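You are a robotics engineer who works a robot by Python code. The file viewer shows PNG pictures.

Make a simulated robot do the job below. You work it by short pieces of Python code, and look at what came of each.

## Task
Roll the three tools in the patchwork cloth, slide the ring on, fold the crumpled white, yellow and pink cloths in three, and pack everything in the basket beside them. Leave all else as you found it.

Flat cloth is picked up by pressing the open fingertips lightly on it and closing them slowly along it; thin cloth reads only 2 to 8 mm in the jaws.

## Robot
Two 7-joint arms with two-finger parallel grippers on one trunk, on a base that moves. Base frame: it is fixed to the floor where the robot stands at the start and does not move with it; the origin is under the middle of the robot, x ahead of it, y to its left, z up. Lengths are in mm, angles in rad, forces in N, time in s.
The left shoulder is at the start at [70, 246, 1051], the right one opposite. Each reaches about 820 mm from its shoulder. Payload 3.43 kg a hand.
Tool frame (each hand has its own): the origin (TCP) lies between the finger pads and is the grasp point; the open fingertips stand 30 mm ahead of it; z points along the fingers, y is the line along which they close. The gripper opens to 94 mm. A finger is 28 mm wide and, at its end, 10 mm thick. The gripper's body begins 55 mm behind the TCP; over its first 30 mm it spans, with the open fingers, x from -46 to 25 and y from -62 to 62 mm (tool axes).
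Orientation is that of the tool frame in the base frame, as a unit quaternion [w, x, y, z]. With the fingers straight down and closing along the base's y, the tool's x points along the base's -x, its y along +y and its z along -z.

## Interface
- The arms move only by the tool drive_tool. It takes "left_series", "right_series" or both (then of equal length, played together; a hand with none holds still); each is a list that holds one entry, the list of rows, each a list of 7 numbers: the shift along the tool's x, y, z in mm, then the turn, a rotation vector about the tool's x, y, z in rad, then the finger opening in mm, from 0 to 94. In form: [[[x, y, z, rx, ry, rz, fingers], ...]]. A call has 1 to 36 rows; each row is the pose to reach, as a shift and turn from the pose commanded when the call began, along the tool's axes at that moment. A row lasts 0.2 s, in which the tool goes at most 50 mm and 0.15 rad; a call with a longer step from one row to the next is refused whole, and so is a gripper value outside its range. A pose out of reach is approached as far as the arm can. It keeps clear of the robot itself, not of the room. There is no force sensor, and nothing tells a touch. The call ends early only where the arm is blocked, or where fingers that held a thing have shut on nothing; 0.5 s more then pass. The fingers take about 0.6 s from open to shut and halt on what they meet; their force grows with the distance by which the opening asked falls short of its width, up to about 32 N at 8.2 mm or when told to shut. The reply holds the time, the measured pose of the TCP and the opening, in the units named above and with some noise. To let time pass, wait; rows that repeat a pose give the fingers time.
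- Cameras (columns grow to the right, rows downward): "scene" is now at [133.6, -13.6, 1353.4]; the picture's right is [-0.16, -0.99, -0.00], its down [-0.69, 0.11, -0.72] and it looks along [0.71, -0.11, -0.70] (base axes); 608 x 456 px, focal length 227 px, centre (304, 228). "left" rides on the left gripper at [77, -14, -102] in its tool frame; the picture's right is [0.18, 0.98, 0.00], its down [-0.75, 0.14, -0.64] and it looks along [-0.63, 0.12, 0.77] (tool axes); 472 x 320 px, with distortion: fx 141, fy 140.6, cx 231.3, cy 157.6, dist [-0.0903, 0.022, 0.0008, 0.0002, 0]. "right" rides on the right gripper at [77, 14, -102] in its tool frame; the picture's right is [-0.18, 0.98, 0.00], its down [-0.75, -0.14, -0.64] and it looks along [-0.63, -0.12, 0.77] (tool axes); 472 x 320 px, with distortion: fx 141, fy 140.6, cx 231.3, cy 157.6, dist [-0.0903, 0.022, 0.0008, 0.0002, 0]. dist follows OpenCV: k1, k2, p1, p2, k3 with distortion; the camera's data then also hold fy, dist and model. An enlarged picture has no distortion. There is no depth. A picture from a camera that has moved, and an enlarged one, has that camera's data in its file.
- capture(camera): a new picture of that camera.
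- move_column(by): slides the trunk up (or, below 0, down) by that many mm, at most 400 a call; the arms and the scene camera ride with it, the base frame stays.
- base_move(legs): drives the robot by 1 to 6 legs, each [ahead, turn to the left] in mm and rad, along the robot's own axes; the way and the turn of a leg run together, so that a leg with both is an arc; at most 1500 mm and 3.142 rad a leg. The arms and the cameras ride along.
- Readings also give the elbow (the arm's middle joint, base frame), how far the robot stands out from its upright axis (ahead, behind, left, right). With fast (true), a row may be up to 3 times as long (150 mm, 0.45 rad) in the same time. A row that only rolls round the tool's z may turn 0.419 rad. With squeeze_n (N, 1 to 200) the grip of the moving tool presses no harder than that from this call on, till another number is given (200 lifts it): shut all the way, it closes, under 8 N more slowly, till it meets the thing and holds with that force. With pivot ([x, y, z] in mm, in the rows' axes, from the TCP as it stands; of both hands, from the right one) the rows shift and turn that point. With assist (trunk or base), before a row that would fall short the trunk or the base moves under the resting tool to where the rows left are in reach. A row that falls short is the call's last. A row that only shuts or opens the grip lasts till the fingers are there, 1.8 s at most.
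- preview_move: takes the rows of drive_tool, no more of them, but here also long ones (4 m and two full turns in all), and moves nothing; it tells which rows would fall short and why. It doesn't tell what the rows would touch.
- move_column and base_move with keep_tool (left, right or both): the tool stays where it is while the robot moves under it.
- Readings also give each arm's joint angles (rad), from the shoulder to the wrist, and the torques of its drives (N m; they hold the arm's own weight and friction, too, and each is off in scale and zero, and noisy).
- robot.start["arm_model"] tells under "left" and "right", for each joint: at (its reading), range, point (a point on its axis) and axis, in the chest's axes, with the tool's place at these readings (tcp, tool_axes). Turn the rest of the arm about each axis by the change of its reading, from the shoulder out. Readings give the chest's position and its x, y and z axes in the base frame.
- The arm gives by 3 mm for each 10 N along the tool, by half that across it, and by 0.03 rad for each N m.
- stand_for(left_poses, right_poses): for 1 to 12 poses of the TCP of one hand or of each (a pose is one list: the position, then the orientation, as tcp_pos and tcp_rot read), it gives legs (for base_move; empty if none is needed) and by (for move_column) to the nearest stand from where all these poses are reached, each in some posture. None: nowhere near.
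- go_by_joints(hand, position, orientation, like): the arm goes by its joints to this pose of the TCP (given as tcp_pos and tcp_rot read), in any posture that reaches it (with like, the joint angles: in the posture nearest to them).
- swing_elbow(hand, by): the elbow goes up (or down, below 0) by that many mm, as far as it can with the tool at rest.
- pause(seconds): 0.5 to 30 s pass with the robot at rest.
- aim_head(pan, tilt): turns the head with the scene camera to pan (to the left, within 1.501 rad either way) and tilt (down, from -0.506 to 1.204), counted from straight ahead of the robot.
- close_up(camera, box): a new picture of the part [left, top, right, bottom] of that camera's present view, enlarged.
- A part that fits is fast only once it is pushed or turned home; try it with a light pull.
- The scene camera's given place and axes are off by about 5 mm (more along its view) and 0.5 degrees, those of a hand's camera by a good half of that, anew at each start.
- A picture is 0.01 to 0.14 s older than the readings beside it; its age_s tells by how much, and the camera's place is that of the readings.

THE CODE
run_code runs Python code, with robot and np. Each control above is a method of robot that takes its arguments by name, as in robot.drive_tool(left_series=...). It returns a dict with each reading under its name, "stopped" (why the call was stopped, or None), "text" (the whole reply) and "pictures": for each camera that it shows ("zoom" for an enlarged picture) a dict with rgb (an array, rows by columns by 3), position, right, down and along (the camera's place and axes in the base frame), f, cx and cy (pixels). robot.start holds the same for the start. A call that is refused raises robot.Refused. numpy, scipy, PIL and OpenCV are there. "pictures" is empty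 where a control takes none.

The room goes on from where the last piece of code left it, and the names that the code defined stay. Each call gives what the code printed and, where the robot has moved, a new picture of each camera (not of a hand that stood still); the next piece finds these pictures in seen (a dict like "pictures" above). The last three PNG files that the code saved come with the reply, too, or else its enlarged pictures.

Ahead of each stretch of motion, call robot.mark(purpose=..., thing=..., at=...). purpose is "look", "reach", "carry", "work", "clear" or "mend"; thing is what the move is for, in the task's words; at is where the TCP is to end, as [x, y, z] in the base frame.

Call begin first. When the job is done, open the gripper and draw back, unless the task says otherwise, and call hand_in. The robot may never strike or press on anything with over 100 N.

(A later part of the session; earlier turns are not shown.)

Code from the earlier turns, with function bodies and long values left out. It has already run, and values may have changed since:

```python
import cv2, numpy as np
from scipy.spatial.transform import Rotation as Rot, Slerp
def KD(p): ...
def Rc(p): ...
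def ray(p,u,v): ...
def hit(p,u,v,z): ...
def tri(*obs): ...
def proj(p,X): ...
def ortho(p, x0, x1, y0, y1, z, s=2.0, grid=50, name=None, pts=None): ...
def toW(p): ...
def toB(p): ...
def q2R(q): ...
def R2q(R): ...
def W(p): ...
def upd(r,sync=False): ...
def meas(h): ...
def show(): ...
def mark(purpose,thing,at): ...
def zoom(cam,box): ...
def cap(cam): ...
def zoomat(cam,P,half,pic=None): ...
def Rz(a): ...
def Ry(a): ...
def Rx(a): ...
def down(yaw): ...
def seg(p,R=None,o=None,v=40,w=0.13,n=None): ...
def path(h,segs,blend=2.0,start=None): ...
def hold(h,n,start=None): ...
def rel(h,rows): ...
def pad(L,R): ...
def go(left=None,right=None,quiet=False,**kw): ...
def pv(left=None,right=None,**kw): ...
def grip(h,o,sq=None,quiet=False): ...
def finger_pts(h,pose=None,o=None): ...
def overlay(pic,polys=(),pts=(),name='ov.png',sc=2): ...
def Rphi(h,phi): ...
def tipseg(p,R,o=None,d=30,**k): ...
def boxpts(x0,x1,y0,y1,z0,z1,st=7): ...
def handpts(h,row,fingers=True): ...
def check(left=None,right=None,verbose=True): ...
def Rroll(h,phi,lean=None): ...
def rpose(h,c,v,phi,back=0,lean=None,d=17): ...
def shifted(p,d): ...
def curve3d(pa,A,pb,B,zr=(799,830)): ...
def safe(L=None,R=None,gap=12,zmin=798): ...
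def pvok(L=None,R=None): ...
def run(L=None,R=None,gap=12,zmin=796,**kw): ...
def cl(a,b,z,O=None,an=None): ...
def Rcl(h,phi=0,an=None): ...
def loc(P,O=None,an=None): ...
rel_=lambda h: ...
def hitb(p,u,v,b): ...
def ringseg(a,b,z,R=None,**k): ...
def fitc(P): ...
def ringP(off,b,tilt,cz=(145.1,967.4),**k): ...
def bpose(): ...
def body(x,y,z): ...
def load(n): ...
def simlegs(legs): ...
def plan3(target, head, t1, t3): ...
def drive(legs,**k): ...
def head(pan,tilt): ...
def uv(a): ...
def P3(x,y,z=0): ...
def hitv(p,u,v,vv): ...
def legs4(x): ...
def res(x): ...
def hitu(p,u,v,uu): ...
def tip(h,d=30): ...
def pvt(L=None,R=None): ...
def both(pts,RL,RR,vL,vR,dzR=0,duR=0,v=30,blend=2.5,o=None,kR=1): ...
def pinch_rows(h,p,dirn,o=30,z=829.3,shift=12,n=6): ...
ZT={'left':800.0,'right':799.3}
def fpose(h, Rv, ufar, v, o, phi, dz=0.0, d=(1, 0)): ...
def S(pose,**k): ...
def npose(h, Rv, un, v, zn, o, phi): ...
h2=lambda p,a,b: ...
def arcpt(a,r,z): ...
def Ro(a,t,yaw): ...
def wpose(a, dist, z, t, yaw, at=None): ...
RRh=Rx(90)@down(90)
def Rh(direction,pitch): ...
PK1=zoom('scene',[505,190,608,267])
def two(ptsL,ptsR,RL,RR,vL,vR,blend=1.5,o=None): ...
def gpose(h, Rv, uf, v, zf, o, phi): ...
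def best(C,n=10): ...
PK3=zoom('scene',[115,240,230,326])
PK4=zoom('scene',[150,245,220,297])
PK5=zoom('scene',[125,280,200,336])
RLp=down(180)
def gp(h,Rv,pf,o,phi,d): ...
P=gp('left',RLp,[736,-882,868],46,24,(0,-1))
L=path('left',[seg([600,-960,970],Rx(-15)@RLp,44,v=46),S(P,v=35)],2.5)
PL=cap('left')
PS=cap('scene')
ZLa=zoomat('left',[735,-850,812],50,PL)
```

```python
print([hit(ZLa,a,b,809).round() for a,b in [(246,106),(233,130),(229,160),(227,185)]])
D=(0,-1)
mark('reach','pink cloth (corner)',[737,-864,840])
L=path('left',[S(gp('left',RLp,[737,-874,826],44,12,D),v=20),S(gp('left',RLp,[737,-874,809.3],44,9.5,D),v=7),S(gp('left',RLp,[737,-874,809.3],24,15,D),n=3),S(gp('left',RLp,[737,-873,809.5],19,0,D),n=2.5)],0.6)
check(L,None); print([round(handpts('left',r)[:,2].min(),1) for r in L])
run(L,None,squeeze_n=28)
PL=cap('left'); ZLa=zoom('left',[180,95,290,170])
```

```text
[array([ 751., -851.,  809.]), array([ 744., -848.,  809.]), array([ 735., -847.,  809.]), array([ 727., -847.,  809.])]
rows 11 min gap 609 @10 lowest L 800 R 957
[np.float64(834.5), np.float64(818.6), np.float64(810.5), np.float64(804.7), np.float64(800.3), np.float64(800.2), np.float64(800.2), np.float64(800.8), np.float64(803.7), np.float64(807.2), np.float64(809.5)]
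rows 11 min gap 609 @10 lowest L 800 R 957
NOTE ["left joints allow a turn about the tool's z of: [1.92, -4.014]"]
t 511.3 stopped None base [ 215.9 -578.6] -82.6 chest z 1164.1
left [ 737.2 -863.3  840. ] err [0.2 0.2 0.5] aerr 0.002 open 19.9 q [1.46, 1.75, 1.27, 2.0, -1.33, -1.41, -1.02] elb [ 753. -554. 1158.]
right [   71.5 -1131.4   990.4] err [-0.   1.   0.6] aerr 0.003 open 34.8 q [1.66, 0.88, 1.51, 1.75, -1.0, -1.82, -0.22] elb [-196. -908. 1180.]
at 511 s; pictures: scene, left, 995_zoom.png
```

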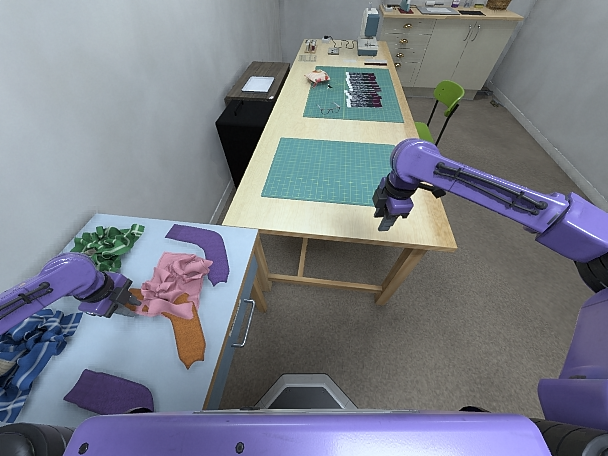

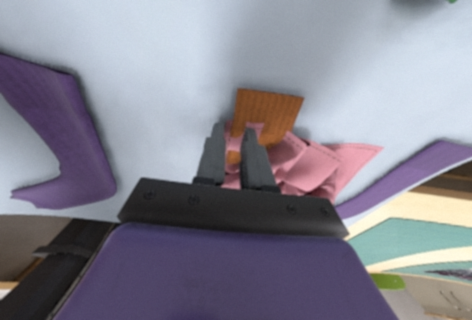

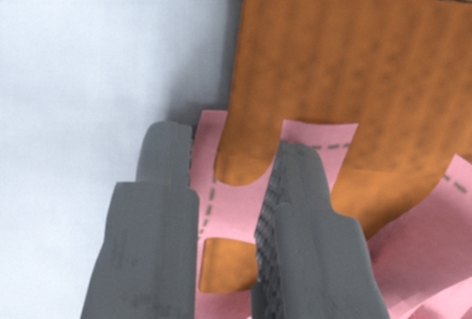

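```python
D=(0,1)
P=gp('left',RLp,[740,-1015,835],54,2,D)
mark('mend','pink cloth (corner)',P[0])
L=path('left',[seg([737,-868,895],None,30,v=28),seg([740,-1000,900],None,54,v=42),S(P,v=25)],1.5)
run(L,None)
PL=cap('left'); PS=cap('scene'); ZLa=zoomat('left',[740,-1045,802],45,PL)
print(proj(ZLa,np.array([755,-1057,802.])),proj(ZLa,finger_pts('left')[0]).round(),proj(ZLa,finger_pts('left')[1]).round())
```

```text
rows 9 min gap 568 @8 lowest L 819 R 957
NOTE ["left joints allow a turn about the tool's z of: [1.92, -4.014]"]
t 513.5 stopped None base [ 215.9 -578.6] -82.6 chest z 1165.2
left [  739.9 -1043.1   864.6] err [-0.1 -0.1  0.6] aerr 0.005 open 52.9 q [1.46, 1.16, 1.4, 1.36, -1.08, -1.58, -1.02] elb [ 738. -725. 1144.]
right [   71.6 -1131.8   990.2] err [0.1 0.6 0.4] aerr 0.003 open 34.8 q [1.66, 0.88, 1.51, 1.75, -1.01, -1.81, -0.22] elb [-196. -908. 1181.]
[[296.4 117. ]] [[320. 302.]
 [358. 194.]
 [404. 202.]
 [362. 309.]] [[ 89. 267.]
 [100. 149.]
 [ 48. 140.]
 [ 44. 259.]]
at 513 s; pictures: scene, left, 1001_zoom.png
```

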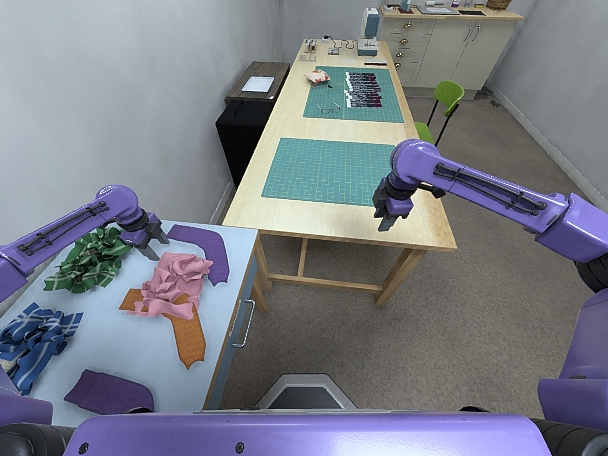

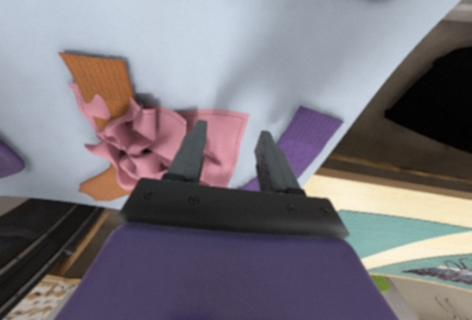

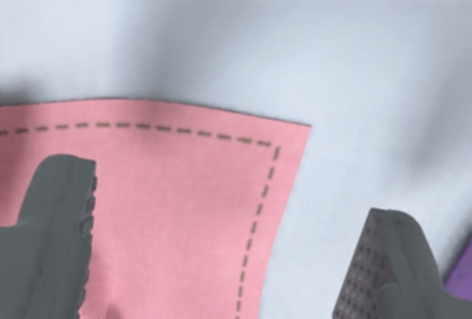

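```python
E=[hit(ZLa,a,b,801.5) for a,b in [(311,126),(283,215),(265,280),(130,98)]]; print(E)
ve=E[1][1]; uc=E[0][0]-15; vf=ve+41
print(uc,ve,vf)
mark('reach','pink cloth (corner)',[uc,vf-14,834])
L=path('left',[S(gp('left',RLp,[uc,vf,809],50,1.5,D),v=16),S(gp('left',RLp,[uc,vf,801.2],50,1.5,D),v=5),S(gp('left',RLp,[uc,vf,800.5],36,1.0,D),n=3),S(gp('left',RLp,[uc,vf,801.0],32,-8,D),n=2),S(gp('left',RLp,[uc,vf,802.3],27,-17,D),n=2)],0.3)
print([round(float(handpts('left',r)[:,2].min()),1) for r in L])
run(L,None,squeeze_n=28)
PL=cap('left'); ZLa=zoom('left',[180,95,290,170])
```

```text
[array([  753.4, -1061. ,   801.5]), array([  728.7, -1060.3,   801.5]), array([  707.8, -1060.4,   801.5]), array([  751.5, -1017.6,   801.5])]
738.3678607222964 -1060.327429119068 -1019.327429119068
[820.1, 806.8, 802.2, 799.6, 799.7, 799.7, 800.4, 799.8, 799.5, 799.3, 799.4]
rows 11 min gap 567 @1 lowest L 799 R 957
NOTE ["left joints allow a turn about the tool's z of: [1.745, -4.014]"]
t 516.1 stopped None base [ 215.9 -578.6] -82.6 chest z 1165.2
left [  738.5 -1022.8   836.7] err [0.1 0.7 1.8] aerr 0.003 open 25.3 q [1.38, 1.4, 1.37, 1.66, -1.42, -1.05, -1.11] elb [ 756. -657. 1145.]
right [   71.4 -1131.2   990.5] err [-0.1  1.2  0.7] aerr 0.003 open 34.8 q [1.66, 0.88, 1.51, 1.75, -1.01, -1.81, -0.22] elb [-196. -908. 1181.]
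at 516 s; pictures: scene, left, 1006_zoom.png
```

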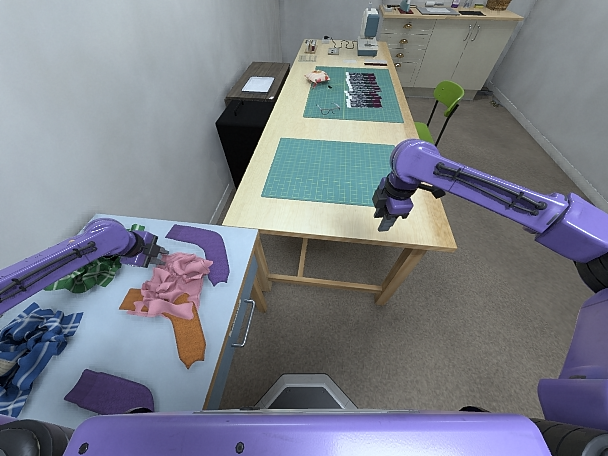

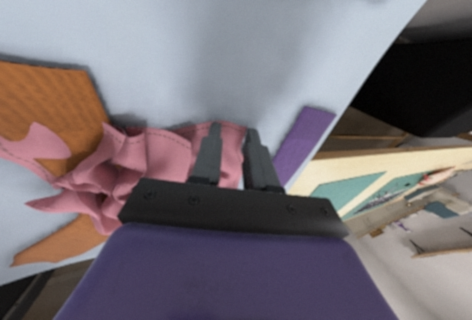

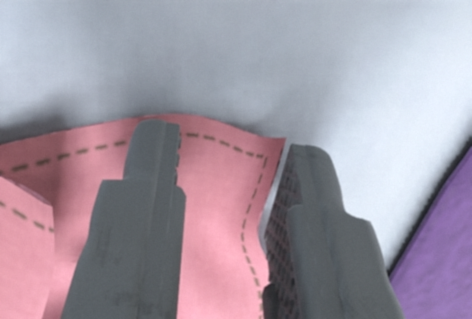

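```python
ZLa=zoom('left',[222,118,272,168]); PS=cap('scene'); Z1=zoomat('scene',[738,-1040,810],19,PS)
print(proj(ZLa,finger_pts('left')[0]).round(),proj(ZLa,finger_pts('left')[1]).round(),finger_pts('left'))
```

```text
[[191. 187.]
 [229.  50.]
 [288.  60.]
 [244. 196.]] [[ 54. 166.]
 [ 75.  23.]
 [ 13.  12.]
 [ -2. 158.]] [array([[  724.5, -1043.7,   811.7],
       [  752.5, -1043.7,   811.8],
       [  752.5, -1053.2,   814.7],
       [  724.5, -1053.3,   814.7]]), array([[  724.5, -1019.5,   804.3],
       [  752.5, -1019.5,   804.3],
       [  752.5, -1010. ,   801.4],
       [  724.5, -1010. ,   801.3]])]
at 516 s; pictures: 1008_zoom.png, 1010_zoom.png
```

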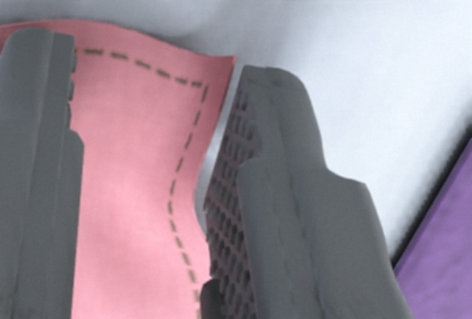

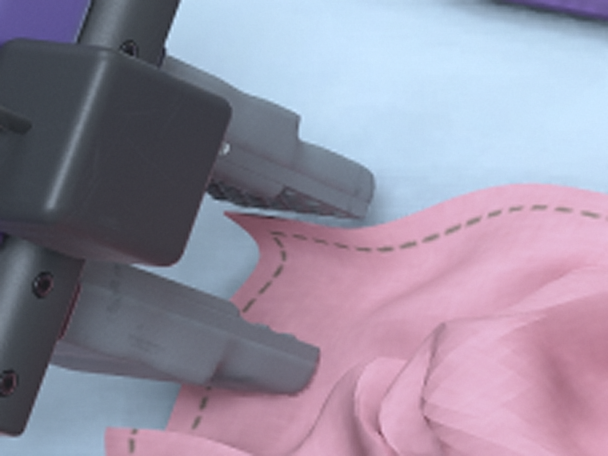

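```python
print('corner',tri((Z1,225,213),(ZLa,233,56)),'stitch',tri((Z1,276,234),(ZLa,208,84)))
print('finger tip inner corner +u',tri((Z1,228,205),(ZLa,245,67)))
print(proj(Z1,finger_pts('left')[0]).round())
curve3d(Z1,[(280,222),(320,223),(370,224),(420,212),(470,192)],ZLa,[(233,56),(222,115),(200,165),(196,205),(207,250),(210,285)],zr=(798,835))
```

```text
corner (array([  753.9, -1040.8,   815.7]), array([1.5, 1.5])) stitch (array([  745.5, -1040.5,   809.9]), array([1.7, 1.7]))
finger tip inner corner +u (array([  753. , -1042.1,   817.4]), array([1.8, 1.8]))
[[377. 219.]
 [250. 205.]
 [266. 159.]
 [393. 173.]]
(280, 222) [  737.1 -1035.9   820.5] 18.7
(320, 223) [  733.  -1039.5   815.2] 14.4
(370, 224) [  727.8 -1044.1   808.5] 9.3
(420, 212) [  717.6 -1047.2   810.2] 0.2
(470, 192) [  706.4 -1050.9   814.5] 0.5
at 516 s; pictures: none, as the robot has not moved
```

```python
L=path('left',[S(gp('left',RLp,[uc,vf,802.3],34,-16,D),n=1.5),S(gp('left',RLp,[uc,vf,800.2],35,0,D),n=3)],0.3)
run(L,None)
PL=cap('left'); ZLa=zoom('left',[200,108,280,168]); PS=cap('scene'); Z1=zoomat('scene',[738,-1040,810],19,PS)
```

```text
rows 5 min gap 569 @4 lowest L 799 R 957
NOTE ["left joints allow a turn about the tool's z of: [1.92, -4.189]"]
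t 517.5 stopped None base [ 215.9 -578.6] -82.6 chest z 1163.7
left [  738.4 -1037.    831.3] err [ 0.  -0.2  1.1] aerr 0.004 open 34.5 q [1.4, 1.17, 1.39, 1.38, -1.16, -1.46, -1.06] elb [ 739. -720. 1134.]
right [   71.3 -1131.9   990.2] err [-0.2  0.5  0.4] aerr 0.003 open 34.8 q [1.66, 0.88, 1.51, 1.75, -1.0, -1.82, -0.22] elb [-196. -908. 1180.]
at 517 s; pictures: scene, left, 1014_zoom.png, 1016_zoom.png
```

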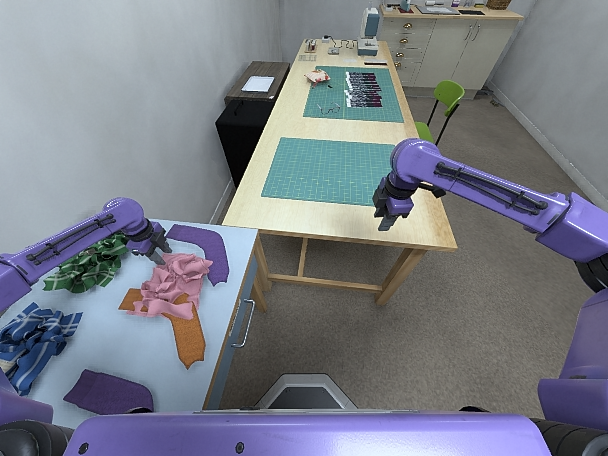

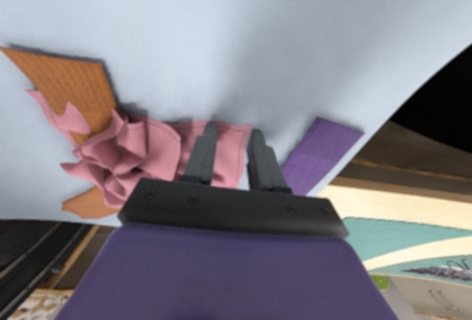

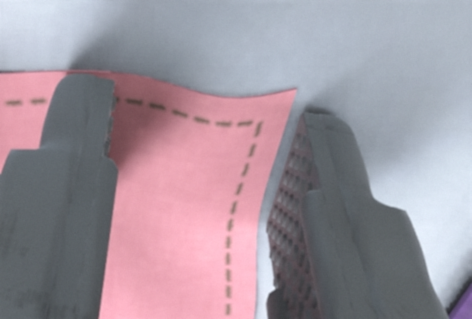

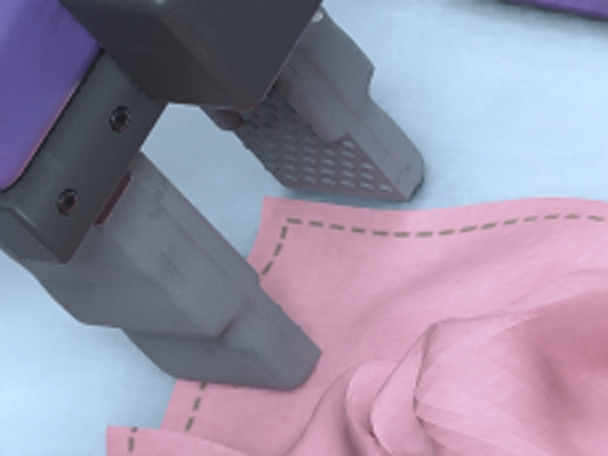

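```python
ZLb=zoom('left',[205,110,285,200]); Z2=zoomat('scene',[700,-1045,810],30,PS)
print(tri((Z1,265,196),(ZLa,297,89)))
```

```text
(array([  756.2, -1052.7,   802.9]), array([1.9, 1.9]))
at 517 s; pictures: 1018_zoom.png, 1019_zoom.png
```

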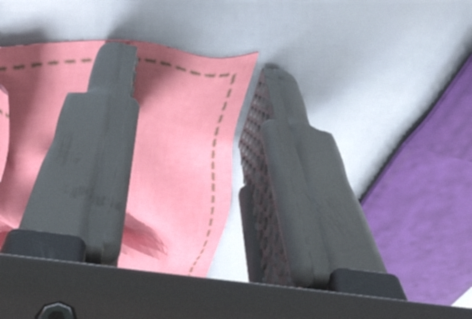

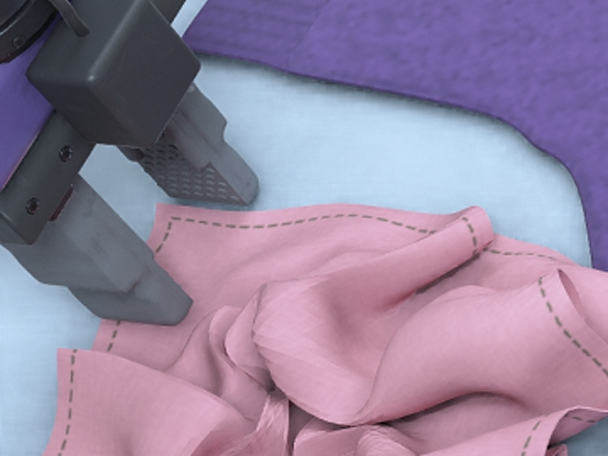

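```python
mark('reach','pink cloth (corner)',[uc,-1012,830])
vf=-1006
L=path('left',[S(gp('left',RLp,[uc,-1017,809],38,0,D),n=1),S(gp('left',RLp,[uc,vf,809],54,0.5,D),n=1.5),S(gp('left',RLp,[uc,vf,799.8],54,0.5,D),n=2),S(gp('left',RLp,[uc,vf-6,799.5],16,0.5,D),n=6),S(gp('left',RLp,[uc,vf-11,799.8],0,0,D),n=3)],0.4)
run(L,None,squeeze_n=25)
PL=cap('left'); ZLa=zoom('left',[190,105,280,166]); PS=cap('scene'); Z1=zoomat('scene',[738,-1025,810],19,PS)
```

```text
rows 14 min gap 569 @0 lowest L 799 R 957
NOTE ["left joints allow a turn about the tool's z of: [1.92, -4.014]"]
t 520.4 stopped None base [ 215.9 -578.6] -82.6 chest z 1163.8
left [  738.1 -1017.6   831.2] err [-0.2 -0.6  1.4] aerr 0.005 open 2.2 q [1.41, 1.23, 1.37, 1.47, -1.18, -1.44, -1.04] elb [ 746. -702. 1138.]
right [   71.3 -1131.4   990.3] err [-0.2  1.   0.5] aerr 0.003 open 34.8 q [1.66, 0.88, 1.51, 1.75, -1.0, -1.82, -0.22] elb [-196. -908. 1180.]
at 521 s; pictures: scene, left, 1023_zoom.png, 1025_zoom.png
```

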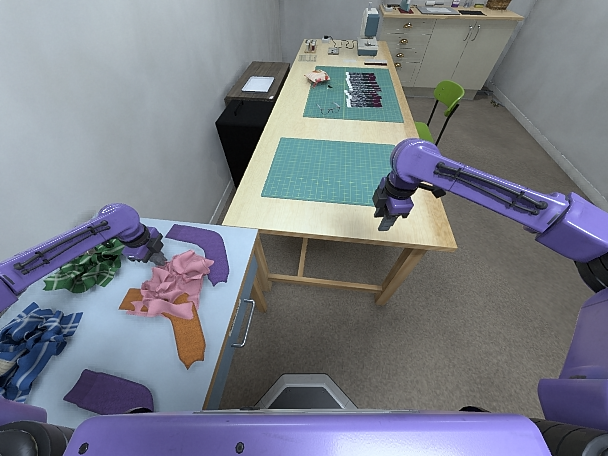

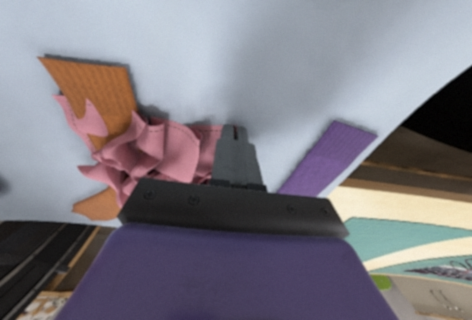

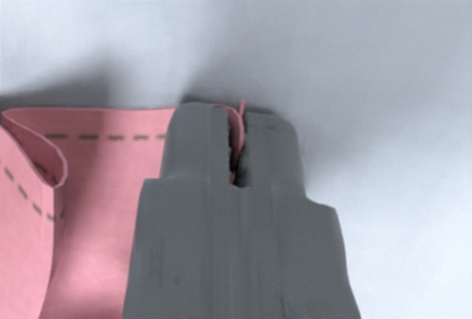

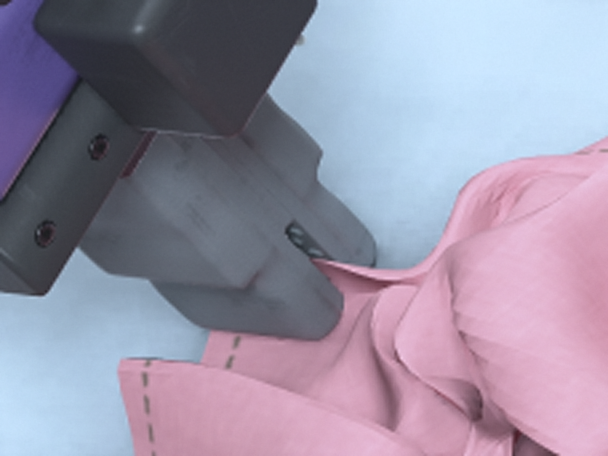

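```python
a0=bpose()[1]; Ht=body(500,55,1345)
mark('carry','pink cloth',Ht)
L=path('left',[seg([738,-1017,880],v=20),seg([700,-1005,1270],v=44),seg([600,-1020,1345],v=40),seg(Ht,down(a0-90),v=40)],3)
R=path('right',[seg(body(500,-160,1085),Rz(a0)@RRh,36,w=0.11)],2)
R=hold('right',len(L)-len(R))+R
run(L,R)
PS=cap('scene'); PL=cap('left'); PR=cap('right')
```

```text
rows 25 min gap 276 @24 lowest L 803 R 957
NOTE ["left joints allow a turn about the tool's z of: [3.491, -3.316]", "right joints allow a turn about the tool's z of: [4.538, -1.92]"]
t 526.1 stopped None base [ 215.9 -578.6] -82.6 chest z 1163.9
left [  333.9 -1066.   1345. ] err [-0.6  1.4 -0. ] aerr 0.005 open 2.2 q [2.53, 0.02, 0.96, 0.79, 0.46, -2.51, 0.08] elb [ 473. -797. 1392.]
right [  121.  -1093.8  1085.1] err [-0.3  1.2  0.1] aerr 0.002 open 34.8 q [1.07, 1.15, 1.96, 1.73, 0.15, -1.2, -1.28] elb [-254. -840. 1105.]
at 527 s; pictures: scene, right, left
```

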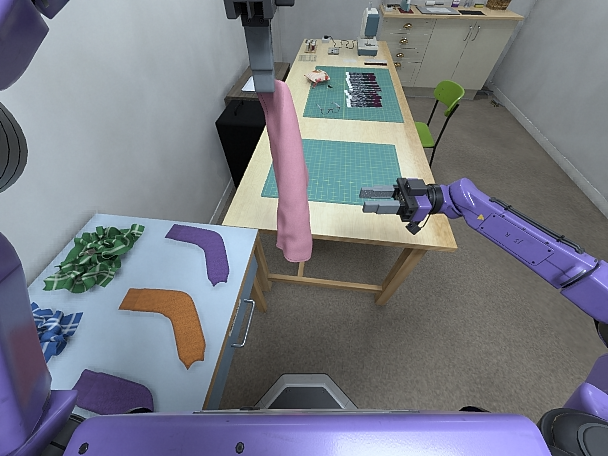

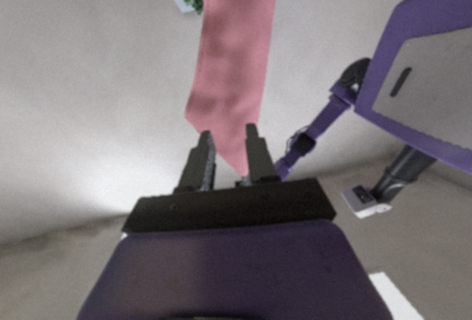

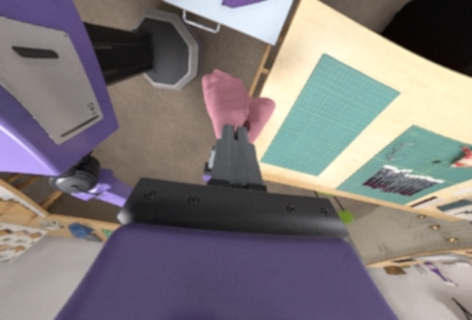

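```python
legs=[[-752,0],[-25,np.radians(2-bpose()[1])]]; print(simlegs(legs)[-1])
mark('carry','pink cloth',[600,250,1345])
drive(legs)
PS=cap('scene'); PL=cap('left'); PR=cap('right')
Z1=zoom('scene',[215,60,355,270]); ZLa=zoom('left',[185,55,290,155]); ZRa=zoom('right',[150,0,320,190])
```

```text
[102.3 182.    2. ]
t 535.8 stopped None base [107.  179.4] 1.7 chest z 1163.9
left [ 603.4  247.4 1344.8] err [0. 0. 0.] aerr 0.000 open 2.2 q [2.54, 0.02, 0.96, 0.79, 0.46, -2.51, 0.07] elb [ 347.  412. 1393.]
right [ 610.1   32.7 1085.3] err [0. 0. 0.] aerr 0.000 open 34.8 q [1.08, 1.15, 1.95, 1.73, 0.15, -1.2, -1.28] elb [ 321. -316. 1105.]
at 538 s; pictures: scene, right, left, 1037_zoom.png, 1038_zoom.png, 1039_zoom.png
```

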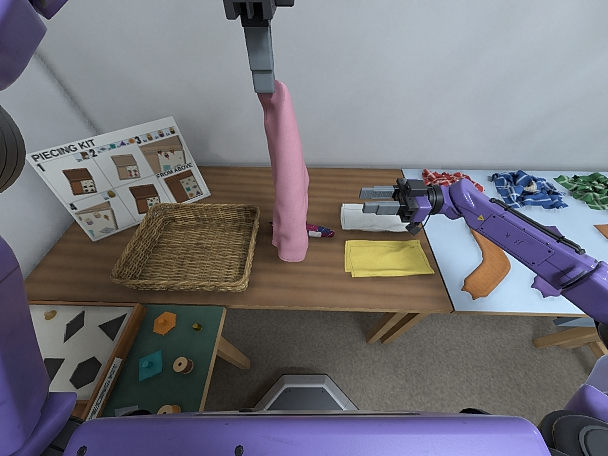

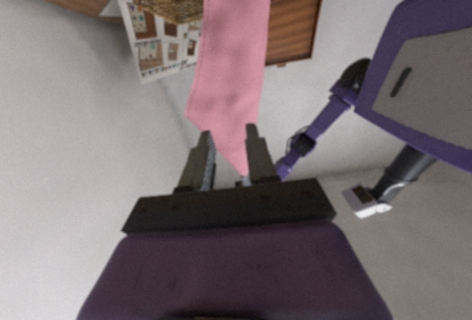

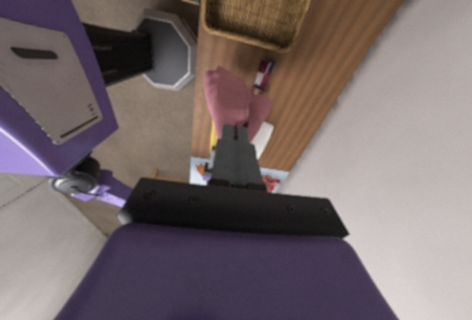

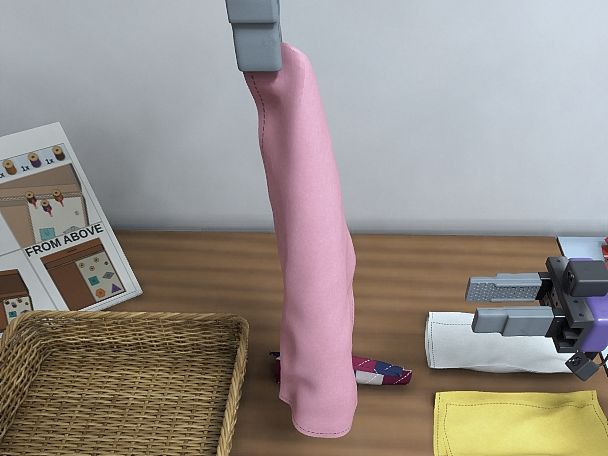

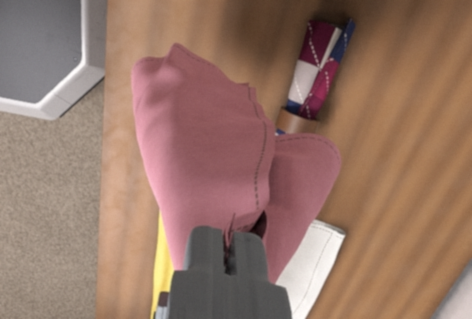

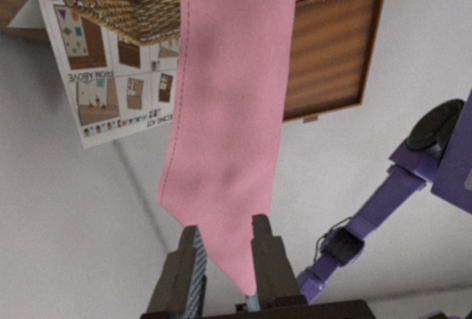

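```python
ZLb=zoom('left',[222,85,282,140]); ZRb=zoom('right',[175,80,260,185]); Z2=zoom('scene',[245,70,305,115])
```

```text
at 538 s; pictures: 1041_zoom.png, 1042_zoom.png, 1043_zoom.png
```

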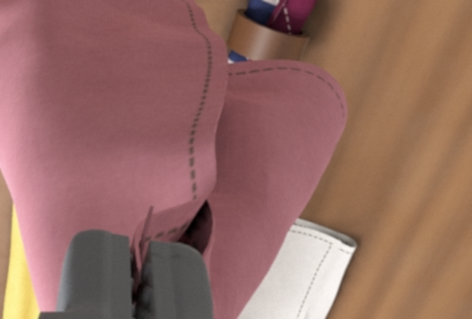

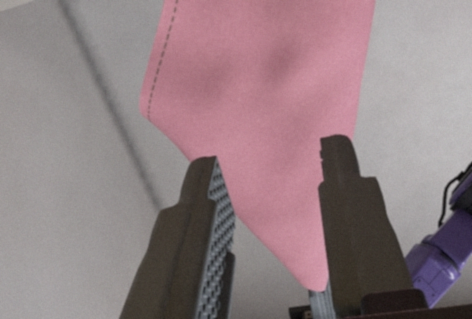

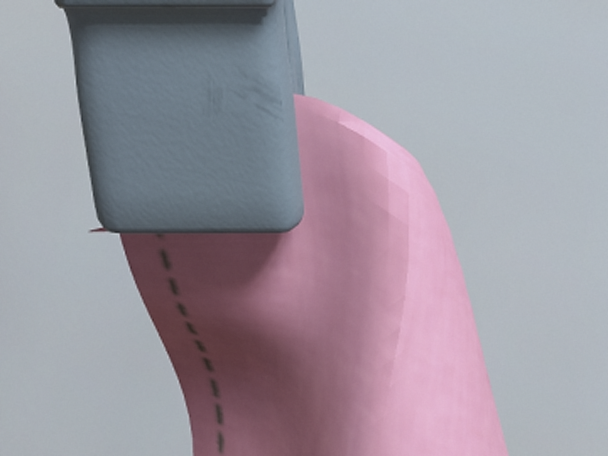

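```python
Z2=zoom('scene',[262,215,332,268]); ZLb=zoom('left',[198,60,268,108]); 
print(tri((Z1,280,398),(ZLa,249,84)), tri((Z1,280,398),(ZLa,176,43)))
```

```text
(array([631.3, 261.2, 894.7]), array([25.3, 25.3])) (array([560.8, 268.6, 974.3]), array([1.1, 1.1]))
at 538 s; pictures: 1044_zoom.png, 1045_zoom.png
```

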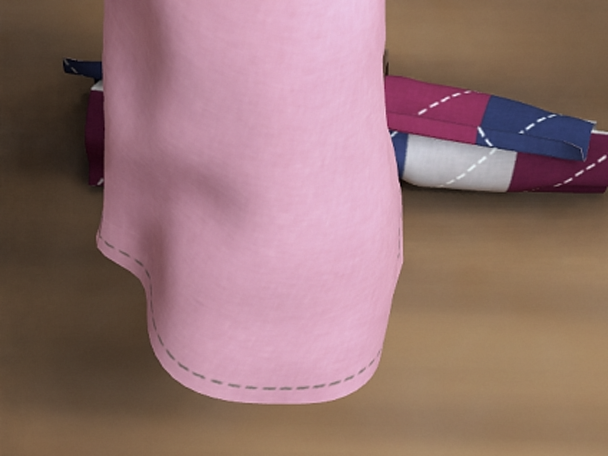

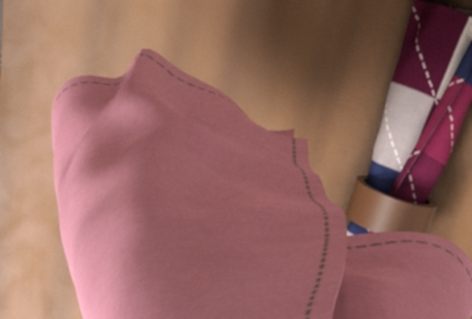

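```python
print(hit(ZLb,293,130,958),hit(ZLb,220,92,965))
def Ru(direction,up): return Rz(direction-90)@Rx(90+up)@down(-90)   # right hand, camera above
print(Ru(90,25)[:,2],Ru(90,25)[:,0])
mark('reach','pink cloth (lower corner)',[565,150,975])
L=path('left',[seg([560,260,1385],down(-158),n=14)],2)
Rm=Rx(90+12)@down(0); Rm2=Rx(90+12)@down(180)
for nm,Q in (('0',Rm),('180',Rm2)):
    R=path('right',[seg([595,80,1040],Q,w=0.148),seg([568,150,975],Ru(90,25),32,w=0.148)],1.5)
    print(nm,len(R),pvt(L,R)[:200]); check(L,R)
```

```text
[638.  249.2 958. ] [598.6 258.5 965. ]
[0.  0.9 0.4] [-0.  -0.4  0.9]
0 23 every row is in reach
rows 23 min gap 275 @0 lowest L 1316 R 837
180 23 right hand would fall short: row 13, 14, 15, 16, 17, 18, 19, 20, 21, 22, 23 (row 13: joint 3, 7 at its end (1 is at the shoulder); short by 4.0 mm and 0.052 rad; another posture of the arm reaches the
rows 23 min gap 275 @1 lowest L 1316 R 837
at 538 s; pictures: scene
```

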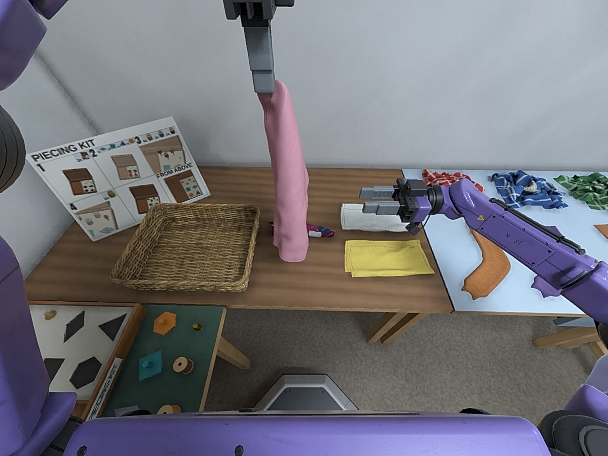

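```python
R=path('right',[seg([595,80,1040],Rm,w=0.148),seg([572,140,980],Ru(90,22),32,w=0.148)],1.5)
run(L,R)
PS=cap('scene'); PL=cap('left'); PR=cap('right')
Z2=zoomat('scene',[572,227,1000],45,PS); ZRa=zoomat('right',[572,227,1000],60,PR); ZLa=zoomat('left',[572,227,1000],40,PL)
```

```text
rows 23 min gap 275 @0 lowest L 1316 R 851
NOTE ["left joints allow a turn about the tool's z of: [2.269, -4.363]", "right joints allow a turn about the tool's z of: [2.094, -4.712]"]
t 542.9 stopped None base [107.  179.4] 1.7 chest z 1163.9
left [ 560.   260.3 1384.6] err [ 0.   0.3 -0.4] aerr 0.003 open 2.2 q [2.62, 0.11, 1.07, 0.87, 0.58, -2.7, -0.91] elb [ 326.  435. 1408.]
right [571.7 140.2 980.2] err [-0.3  0.2  0.2] aerr 0.006 open 31.8 q [1.09, 0.85, 1.45, 1.66, 0.81, -1.21, 1.01] elb [ 373. -260. 1062.]
at 543 s; pictures: scene, right, left, 1054_zoom.png, 1055_zoom.png, 1056_zoom.png
```

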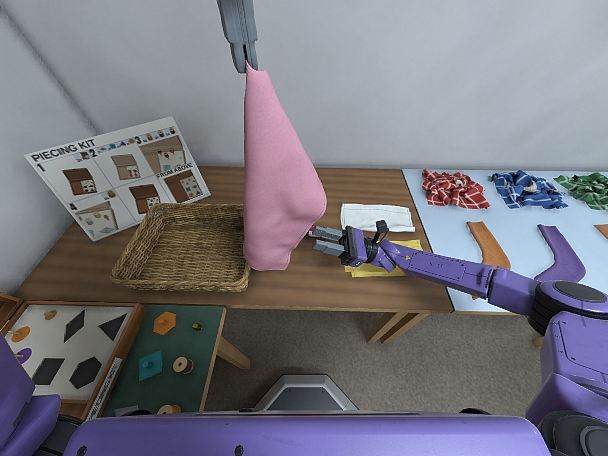

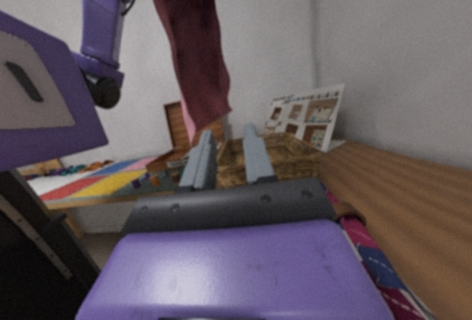

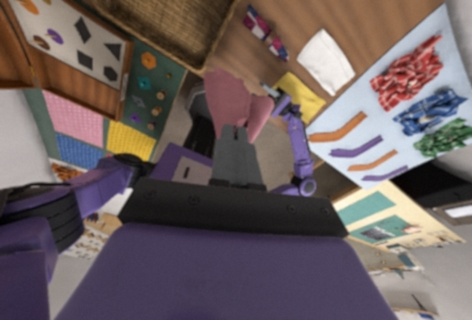

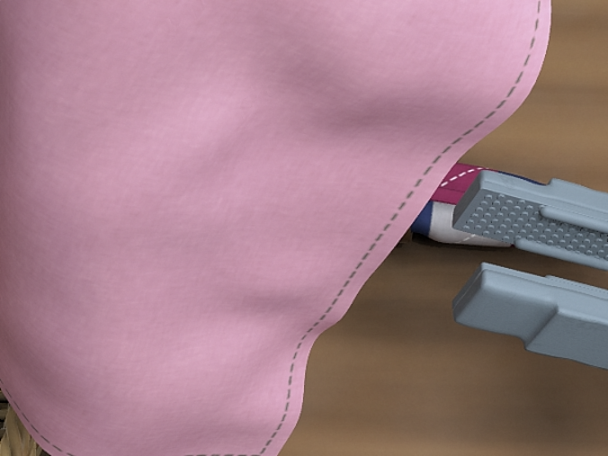

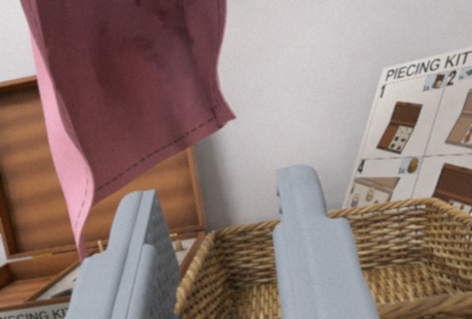

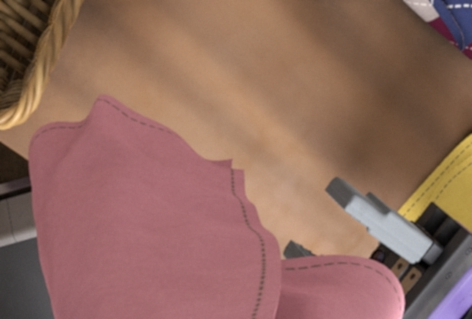

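```python
print('K2',tri((ZRa,236,118),(ZLa,232,159)))
print('stitch',tri((ZRa,214,118),(ZLa,232,169)))
print('K3',tri((ZRa,80,258),(PS,285,270)))
ZRb=zoom('right',[140,0,260,150])
ZRc=zoom('right',[200,85,250,125]); ZLb=zoom('left',[228,70,262,100])
```

```text
K2 (array([ 575. ,  233.5, 1016.8]), array([0.3, 0.3]))
stitch (array([ 569. ,  230.5, 1017.9]), array([2.5, 2.5]))
K3 (array([493.1, 235.8, 968.9]), array([4.3, 4.3]))
at 543 s; pictures: 1058_zoom.png, 1059_zoom.png, 1060_zoom.png
```

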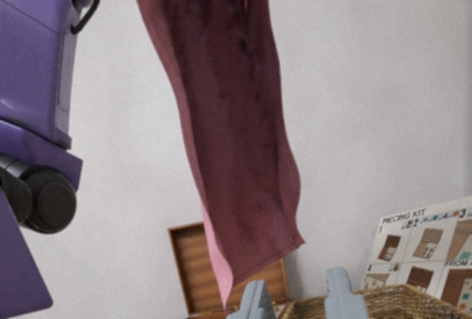

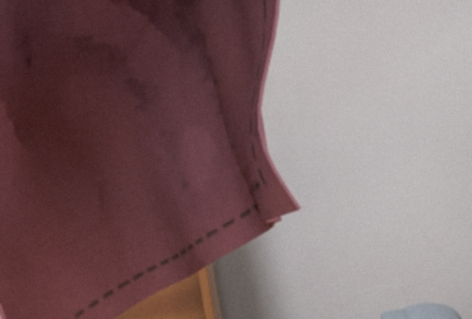

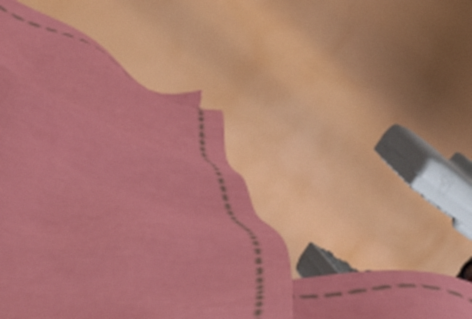

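```python
K2=np.array([575,233.5,1017]); RG=Ru(90,22); f=RG[:,2]
PG=K2+RG[:,0]*11-f*9+[-2,0,0]
mark('reach','pink cloth (lower corner)',PG)
R=path('right',[seg(PG-f*32,RG,32,v=22),seg(PG,v=10)],1.2)
run(None,R,quiet=True)
PR=cap('right'); PL=cap('left'); ZRa=zoom('right',[185,100,275,161]); ZLb=zoom('left',[222,65,272,110])
```

```text
rows 8 min gap 306 @7 lowest L 1355 R 855
NOTE ["right joints allow a turn about the tool's z of: [2.269, -4.712]"]
at 545 s; pictures: scene, right, 1065_zoom.png, 1066_zoom.png
```

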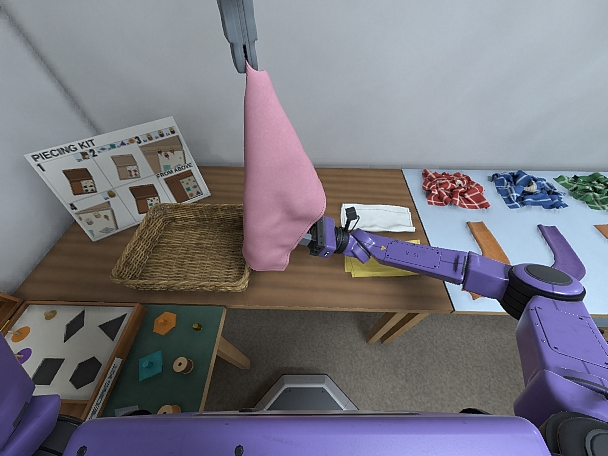

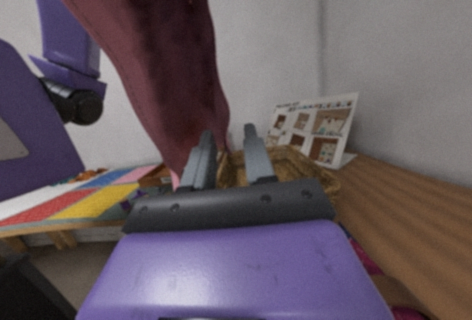

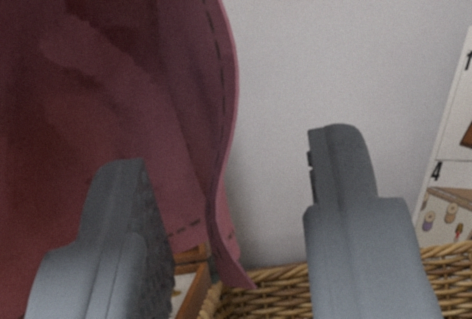

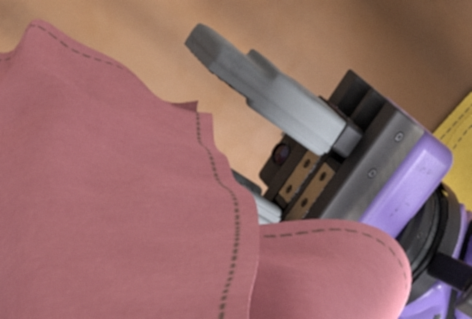

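```python
R=path('right',[seg(PG,RG,0,n=4)],0.5)
run(None,R,squeeze_n=25)
PR=cap('right'); ZRa=zoom('right',[185,100,275,161])
# turn-over: right rises and rolls back camera-down; left comes down on the far side
RF=Rh(90,12)
R=path('right',[tipseg([520,215,1180],Rx(90+5)@down(0),w=0.148),tipseg([520,190,1345],RF,w=0.148)],1.5)
n=len(R)
L=path('left',[tipseg([660,300,1300],Ro(0,25,-140),n=n*0.35),tipseg([720,320,1190],Ro(-10,20,-115),n=n*0.3),tipseg([640,320,1060],Ro(-60,25,-95),n=n*0.28)],1.5)
L,R=pad(L,R)
print([round(np.linalg.norm((a[0]+a[1][:,2]*25)-(b[0]+b[1][:,2]*20))) for a,b in zip(L,R)])
print(pvt(L,R)[:250]); check(L,R)
```

```text
rows 5 min gap 306 @2 lowest L 1355 R 895
NOTE ["right joints allow a turn about the tool's z of: [2.269, -4.712]"]
t 551.6 stopped None base [107.  179.4] 1.7 chest z 1163.9
left [ 559.9  260.3 1384.7] err [-0.1  0.3 -0.3] aerr 0.003 open 2.2 q [2.62, 0.11, 1.07, 0.87, 0.58, -2.7, -0.91] elb [ 326.  435. 1408.]
right [ 572.4  220.9 1024.3] err [-0.6 -0.1  0.5] aerr 0.003 open 1.8 q [1.15, 0.7, 1.49, 1.7, 0.83, -0.96, 0.89] elb [ 405. -225. 1064.]
[323, 305, 287, 271, 257, 244, 235, 227, 222, 215, 209, 208, 208, 212, 221, 233, 241, 246, 255, 269, 286, 308, 329, 338]
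every row is in reach
rows 24 min gap 130 @17 lowest L 1053 R 901
at 552 s; pictures: scene, right, 1071_zoom.png
```

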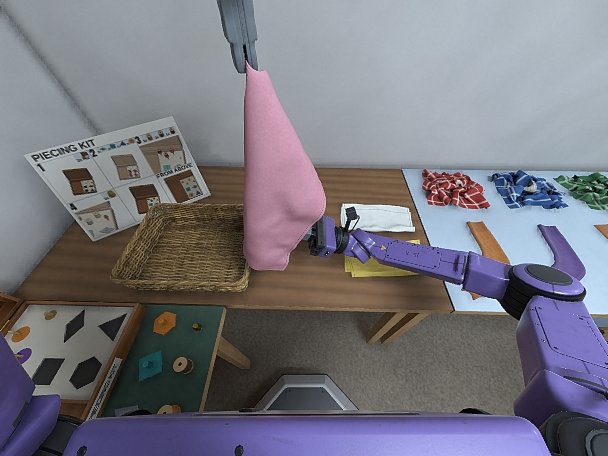

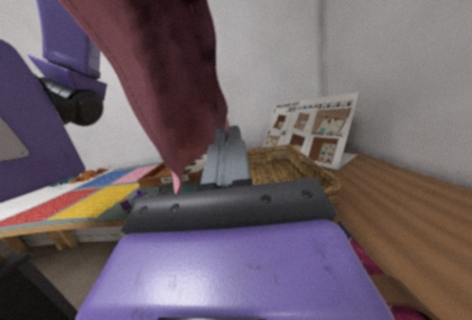

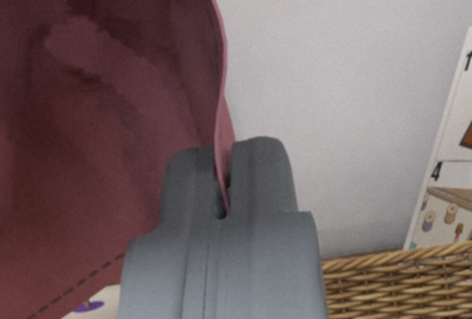

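```python
R=path('right',[tipseg([600,215,1130],Rz(-35)@Rx(45)@down(-25),n=8,w=0.148),tipseg([620,180,1240],down(0),n=7,w=0.148),tipseg([600,190,1325],Rh(0,50),n=7,w=0.148)],1.5)
n=len(R)-1.5
L=path('left',[tipseg([470,290,1300],down(-140),n=n*0.36),tipseg([420,300,1190],down(-115),n=n*0.32),tipseg([490,310,1040],Rx(-20)@down(-95),n=n*0.32)],1.5)
L,R=pad(L,R)
print([round(np.linalg.norm((a[0]+a[1][:,2]*25)-(b[0]+b[1][:,2]*20))) for a,b in zip(L,R)])
t=pvt(L,R); print(t[:250]); check(L,R)
print([ (b[1][:,2].round(1).tolist(), b[1][:,0].round(1).tolist()) for b in R[::4]])
```

```text
[324, 311, 298, 285, 274, 263, 254, 245, 238, 232, 223, 213, 204, 200, 199, 202, 208, 219, 229, 236, 240, 246, 255, 268, 284, 303, 322, 329]
every row is in reach
rows 28 min gap 37 @13 lowest L 1035 R 907
[([-0.0, 0.9, 0.3], [-0.0, -0.3, 0.9]), ([0.1, 1.0, -0.1], [-0.3, 0.2, 0.9]), ([0.2, 0.8, -0.6], [-0.5, 0.6, 0.6]), ([0.3, 0.5, -0.8], [-0.7, 0.7, 0.2]), ([0.1, 0.3, -1.0], [-0.9, 0.4, 0.0]), ([0.1, 0.0, -1.0], [-1.0, 0.0, -0.1]), ([0.5, 0.0, -0.9], [-0.9, 0.0, -0.5])]
at 552 s; pictures: scene
```

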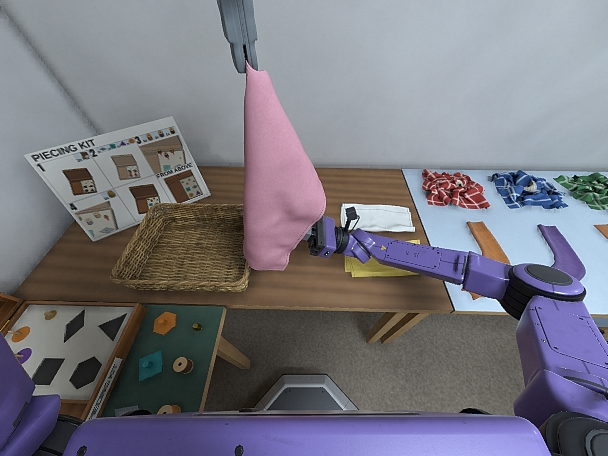

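```python
mark('work','pink cloth (turn over)',[580,190,1348])
L=path('left',[tipseg([465,315,1300],down(-140),n=n*0.36),tipseg([415,330,1190],down(-115),n=n*0.32),tipseg([495,315,1055],Rx(-20)@down(-95),n=n*0.32)],1.5)
L,R=pad(L,R)
print(max(round(np.linalg.norm((a[0]+a[1][:,2]*25)-(b[0]+b[1][:,2]*20))) for a,b in zip(L,R)))
run(L,R,gap=30)
PS=cap('scene'); PL=cap('left'); PR=cap('right')
```

```text
325
rows 28 min gap 60 @14 lowest L 1050 R 907
NOTE ["left joints allow a turn about the tool's z of: [2.967, -4.014]", "right joints allow a turn about the tool's z of: [1.571, -5.411]"]
t 557.7 stopped None base [107.  179.4] 1.7 chest z 1163.6
left [ 495.   325.8 1083.8] err [0.  0.5 0.6] aerr 0.006 open 2.2 q [2.28, 1.03, 1.13, 2.18, -0.58, -1.45, -0.25] elb [ 299.  664. 1266.]
right [ 580.9  191.  1347.2] err [ 0.2  1.  -0.8] aerr 0.007 open 1.8 q [2.9, 0.14, 0.99, 1.48, -0.43, -1.5, 1.48] elb [ 267.  -80. 1442.]
at 559 s; pictures: scene, right, left
```

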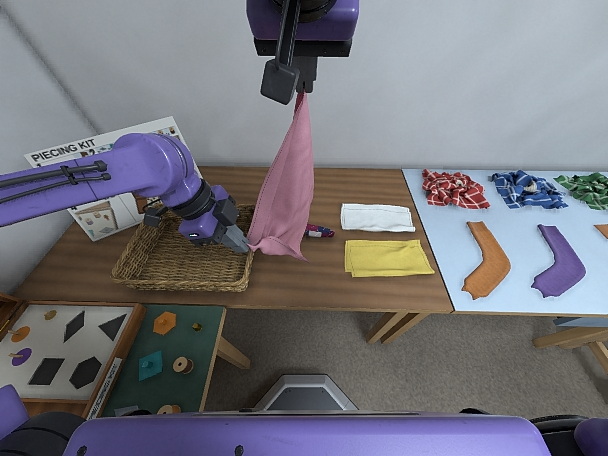

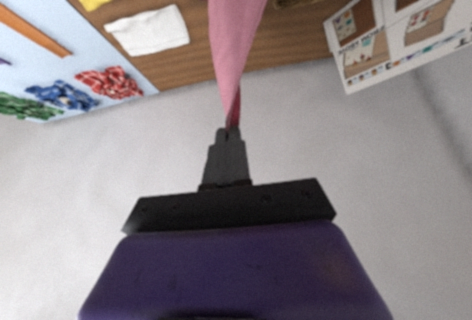

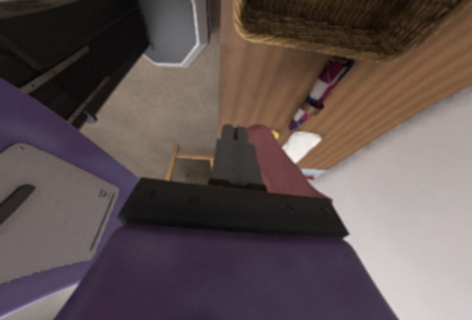

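```python
RLh=Rx(-90)@down(-90)
mark('clear','pink cloth',[500,345,1110])
L=path('left',[seg(None,None,26,n=2),seg([500,350,1115],None,34,n=2)],0.5)
run(L,None,quiet=True)
mark('reach','pink cloth (second corner)',[590,365,1110])
L=path('left',[seg([590,365,1110],RLh,36,w=0.12)],1.5)
R=path('right',[tipseg([590,190,1325],Rh(90,50),w=0.13)],1.5)
run(L,R)
PS=cap('scene'); PL=cap('left'); PR=cap('right')
Z1=zoom('scene',[230,70,380,280]); ZLa=zoom('left',[150,0,320,190]); ZRa=zoom('right',[160,0,300,150])
```

```text
rows 5 min gap 123 @2 lowest L 1050 R 1316
NOTE ["left joints allow a turn about the tool's z of: [2.967, -3.84]"]
rows 14 min gap 138 @0 lowest L 1008 R 1316
NOTE ["left joints allow a turn about the tool's z of: [1.745, -4.712]", "right joints allow a turn about the tool's z of: [3.665, -3.665]"]
t 565.1 stopped None base [107.  179.4] 1.7 chest z 1163.9
left [ 589.9  365.1 1109.8] err [-0.1  0.1 -0.2] aerr 0.003 open 34.4 q [1.7, 1.21, 1.26, 1.76, 0.47, -1.25, -1.44] elb [ 289.  690. 1172.]
right [ 590.   171.6 1348.2] err [-0.   0.8  0.2] aerr 0.002 open 1.8 q [2.2, 0.49, 1.64, 1.27, -0.17, -1.77, 0.01] elb [ 401. -170. 1325.]
at 567 s; pictures: scene, right, left, 1089_zoom.png, 1090_zoom.png, 1091_zoom.png
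```

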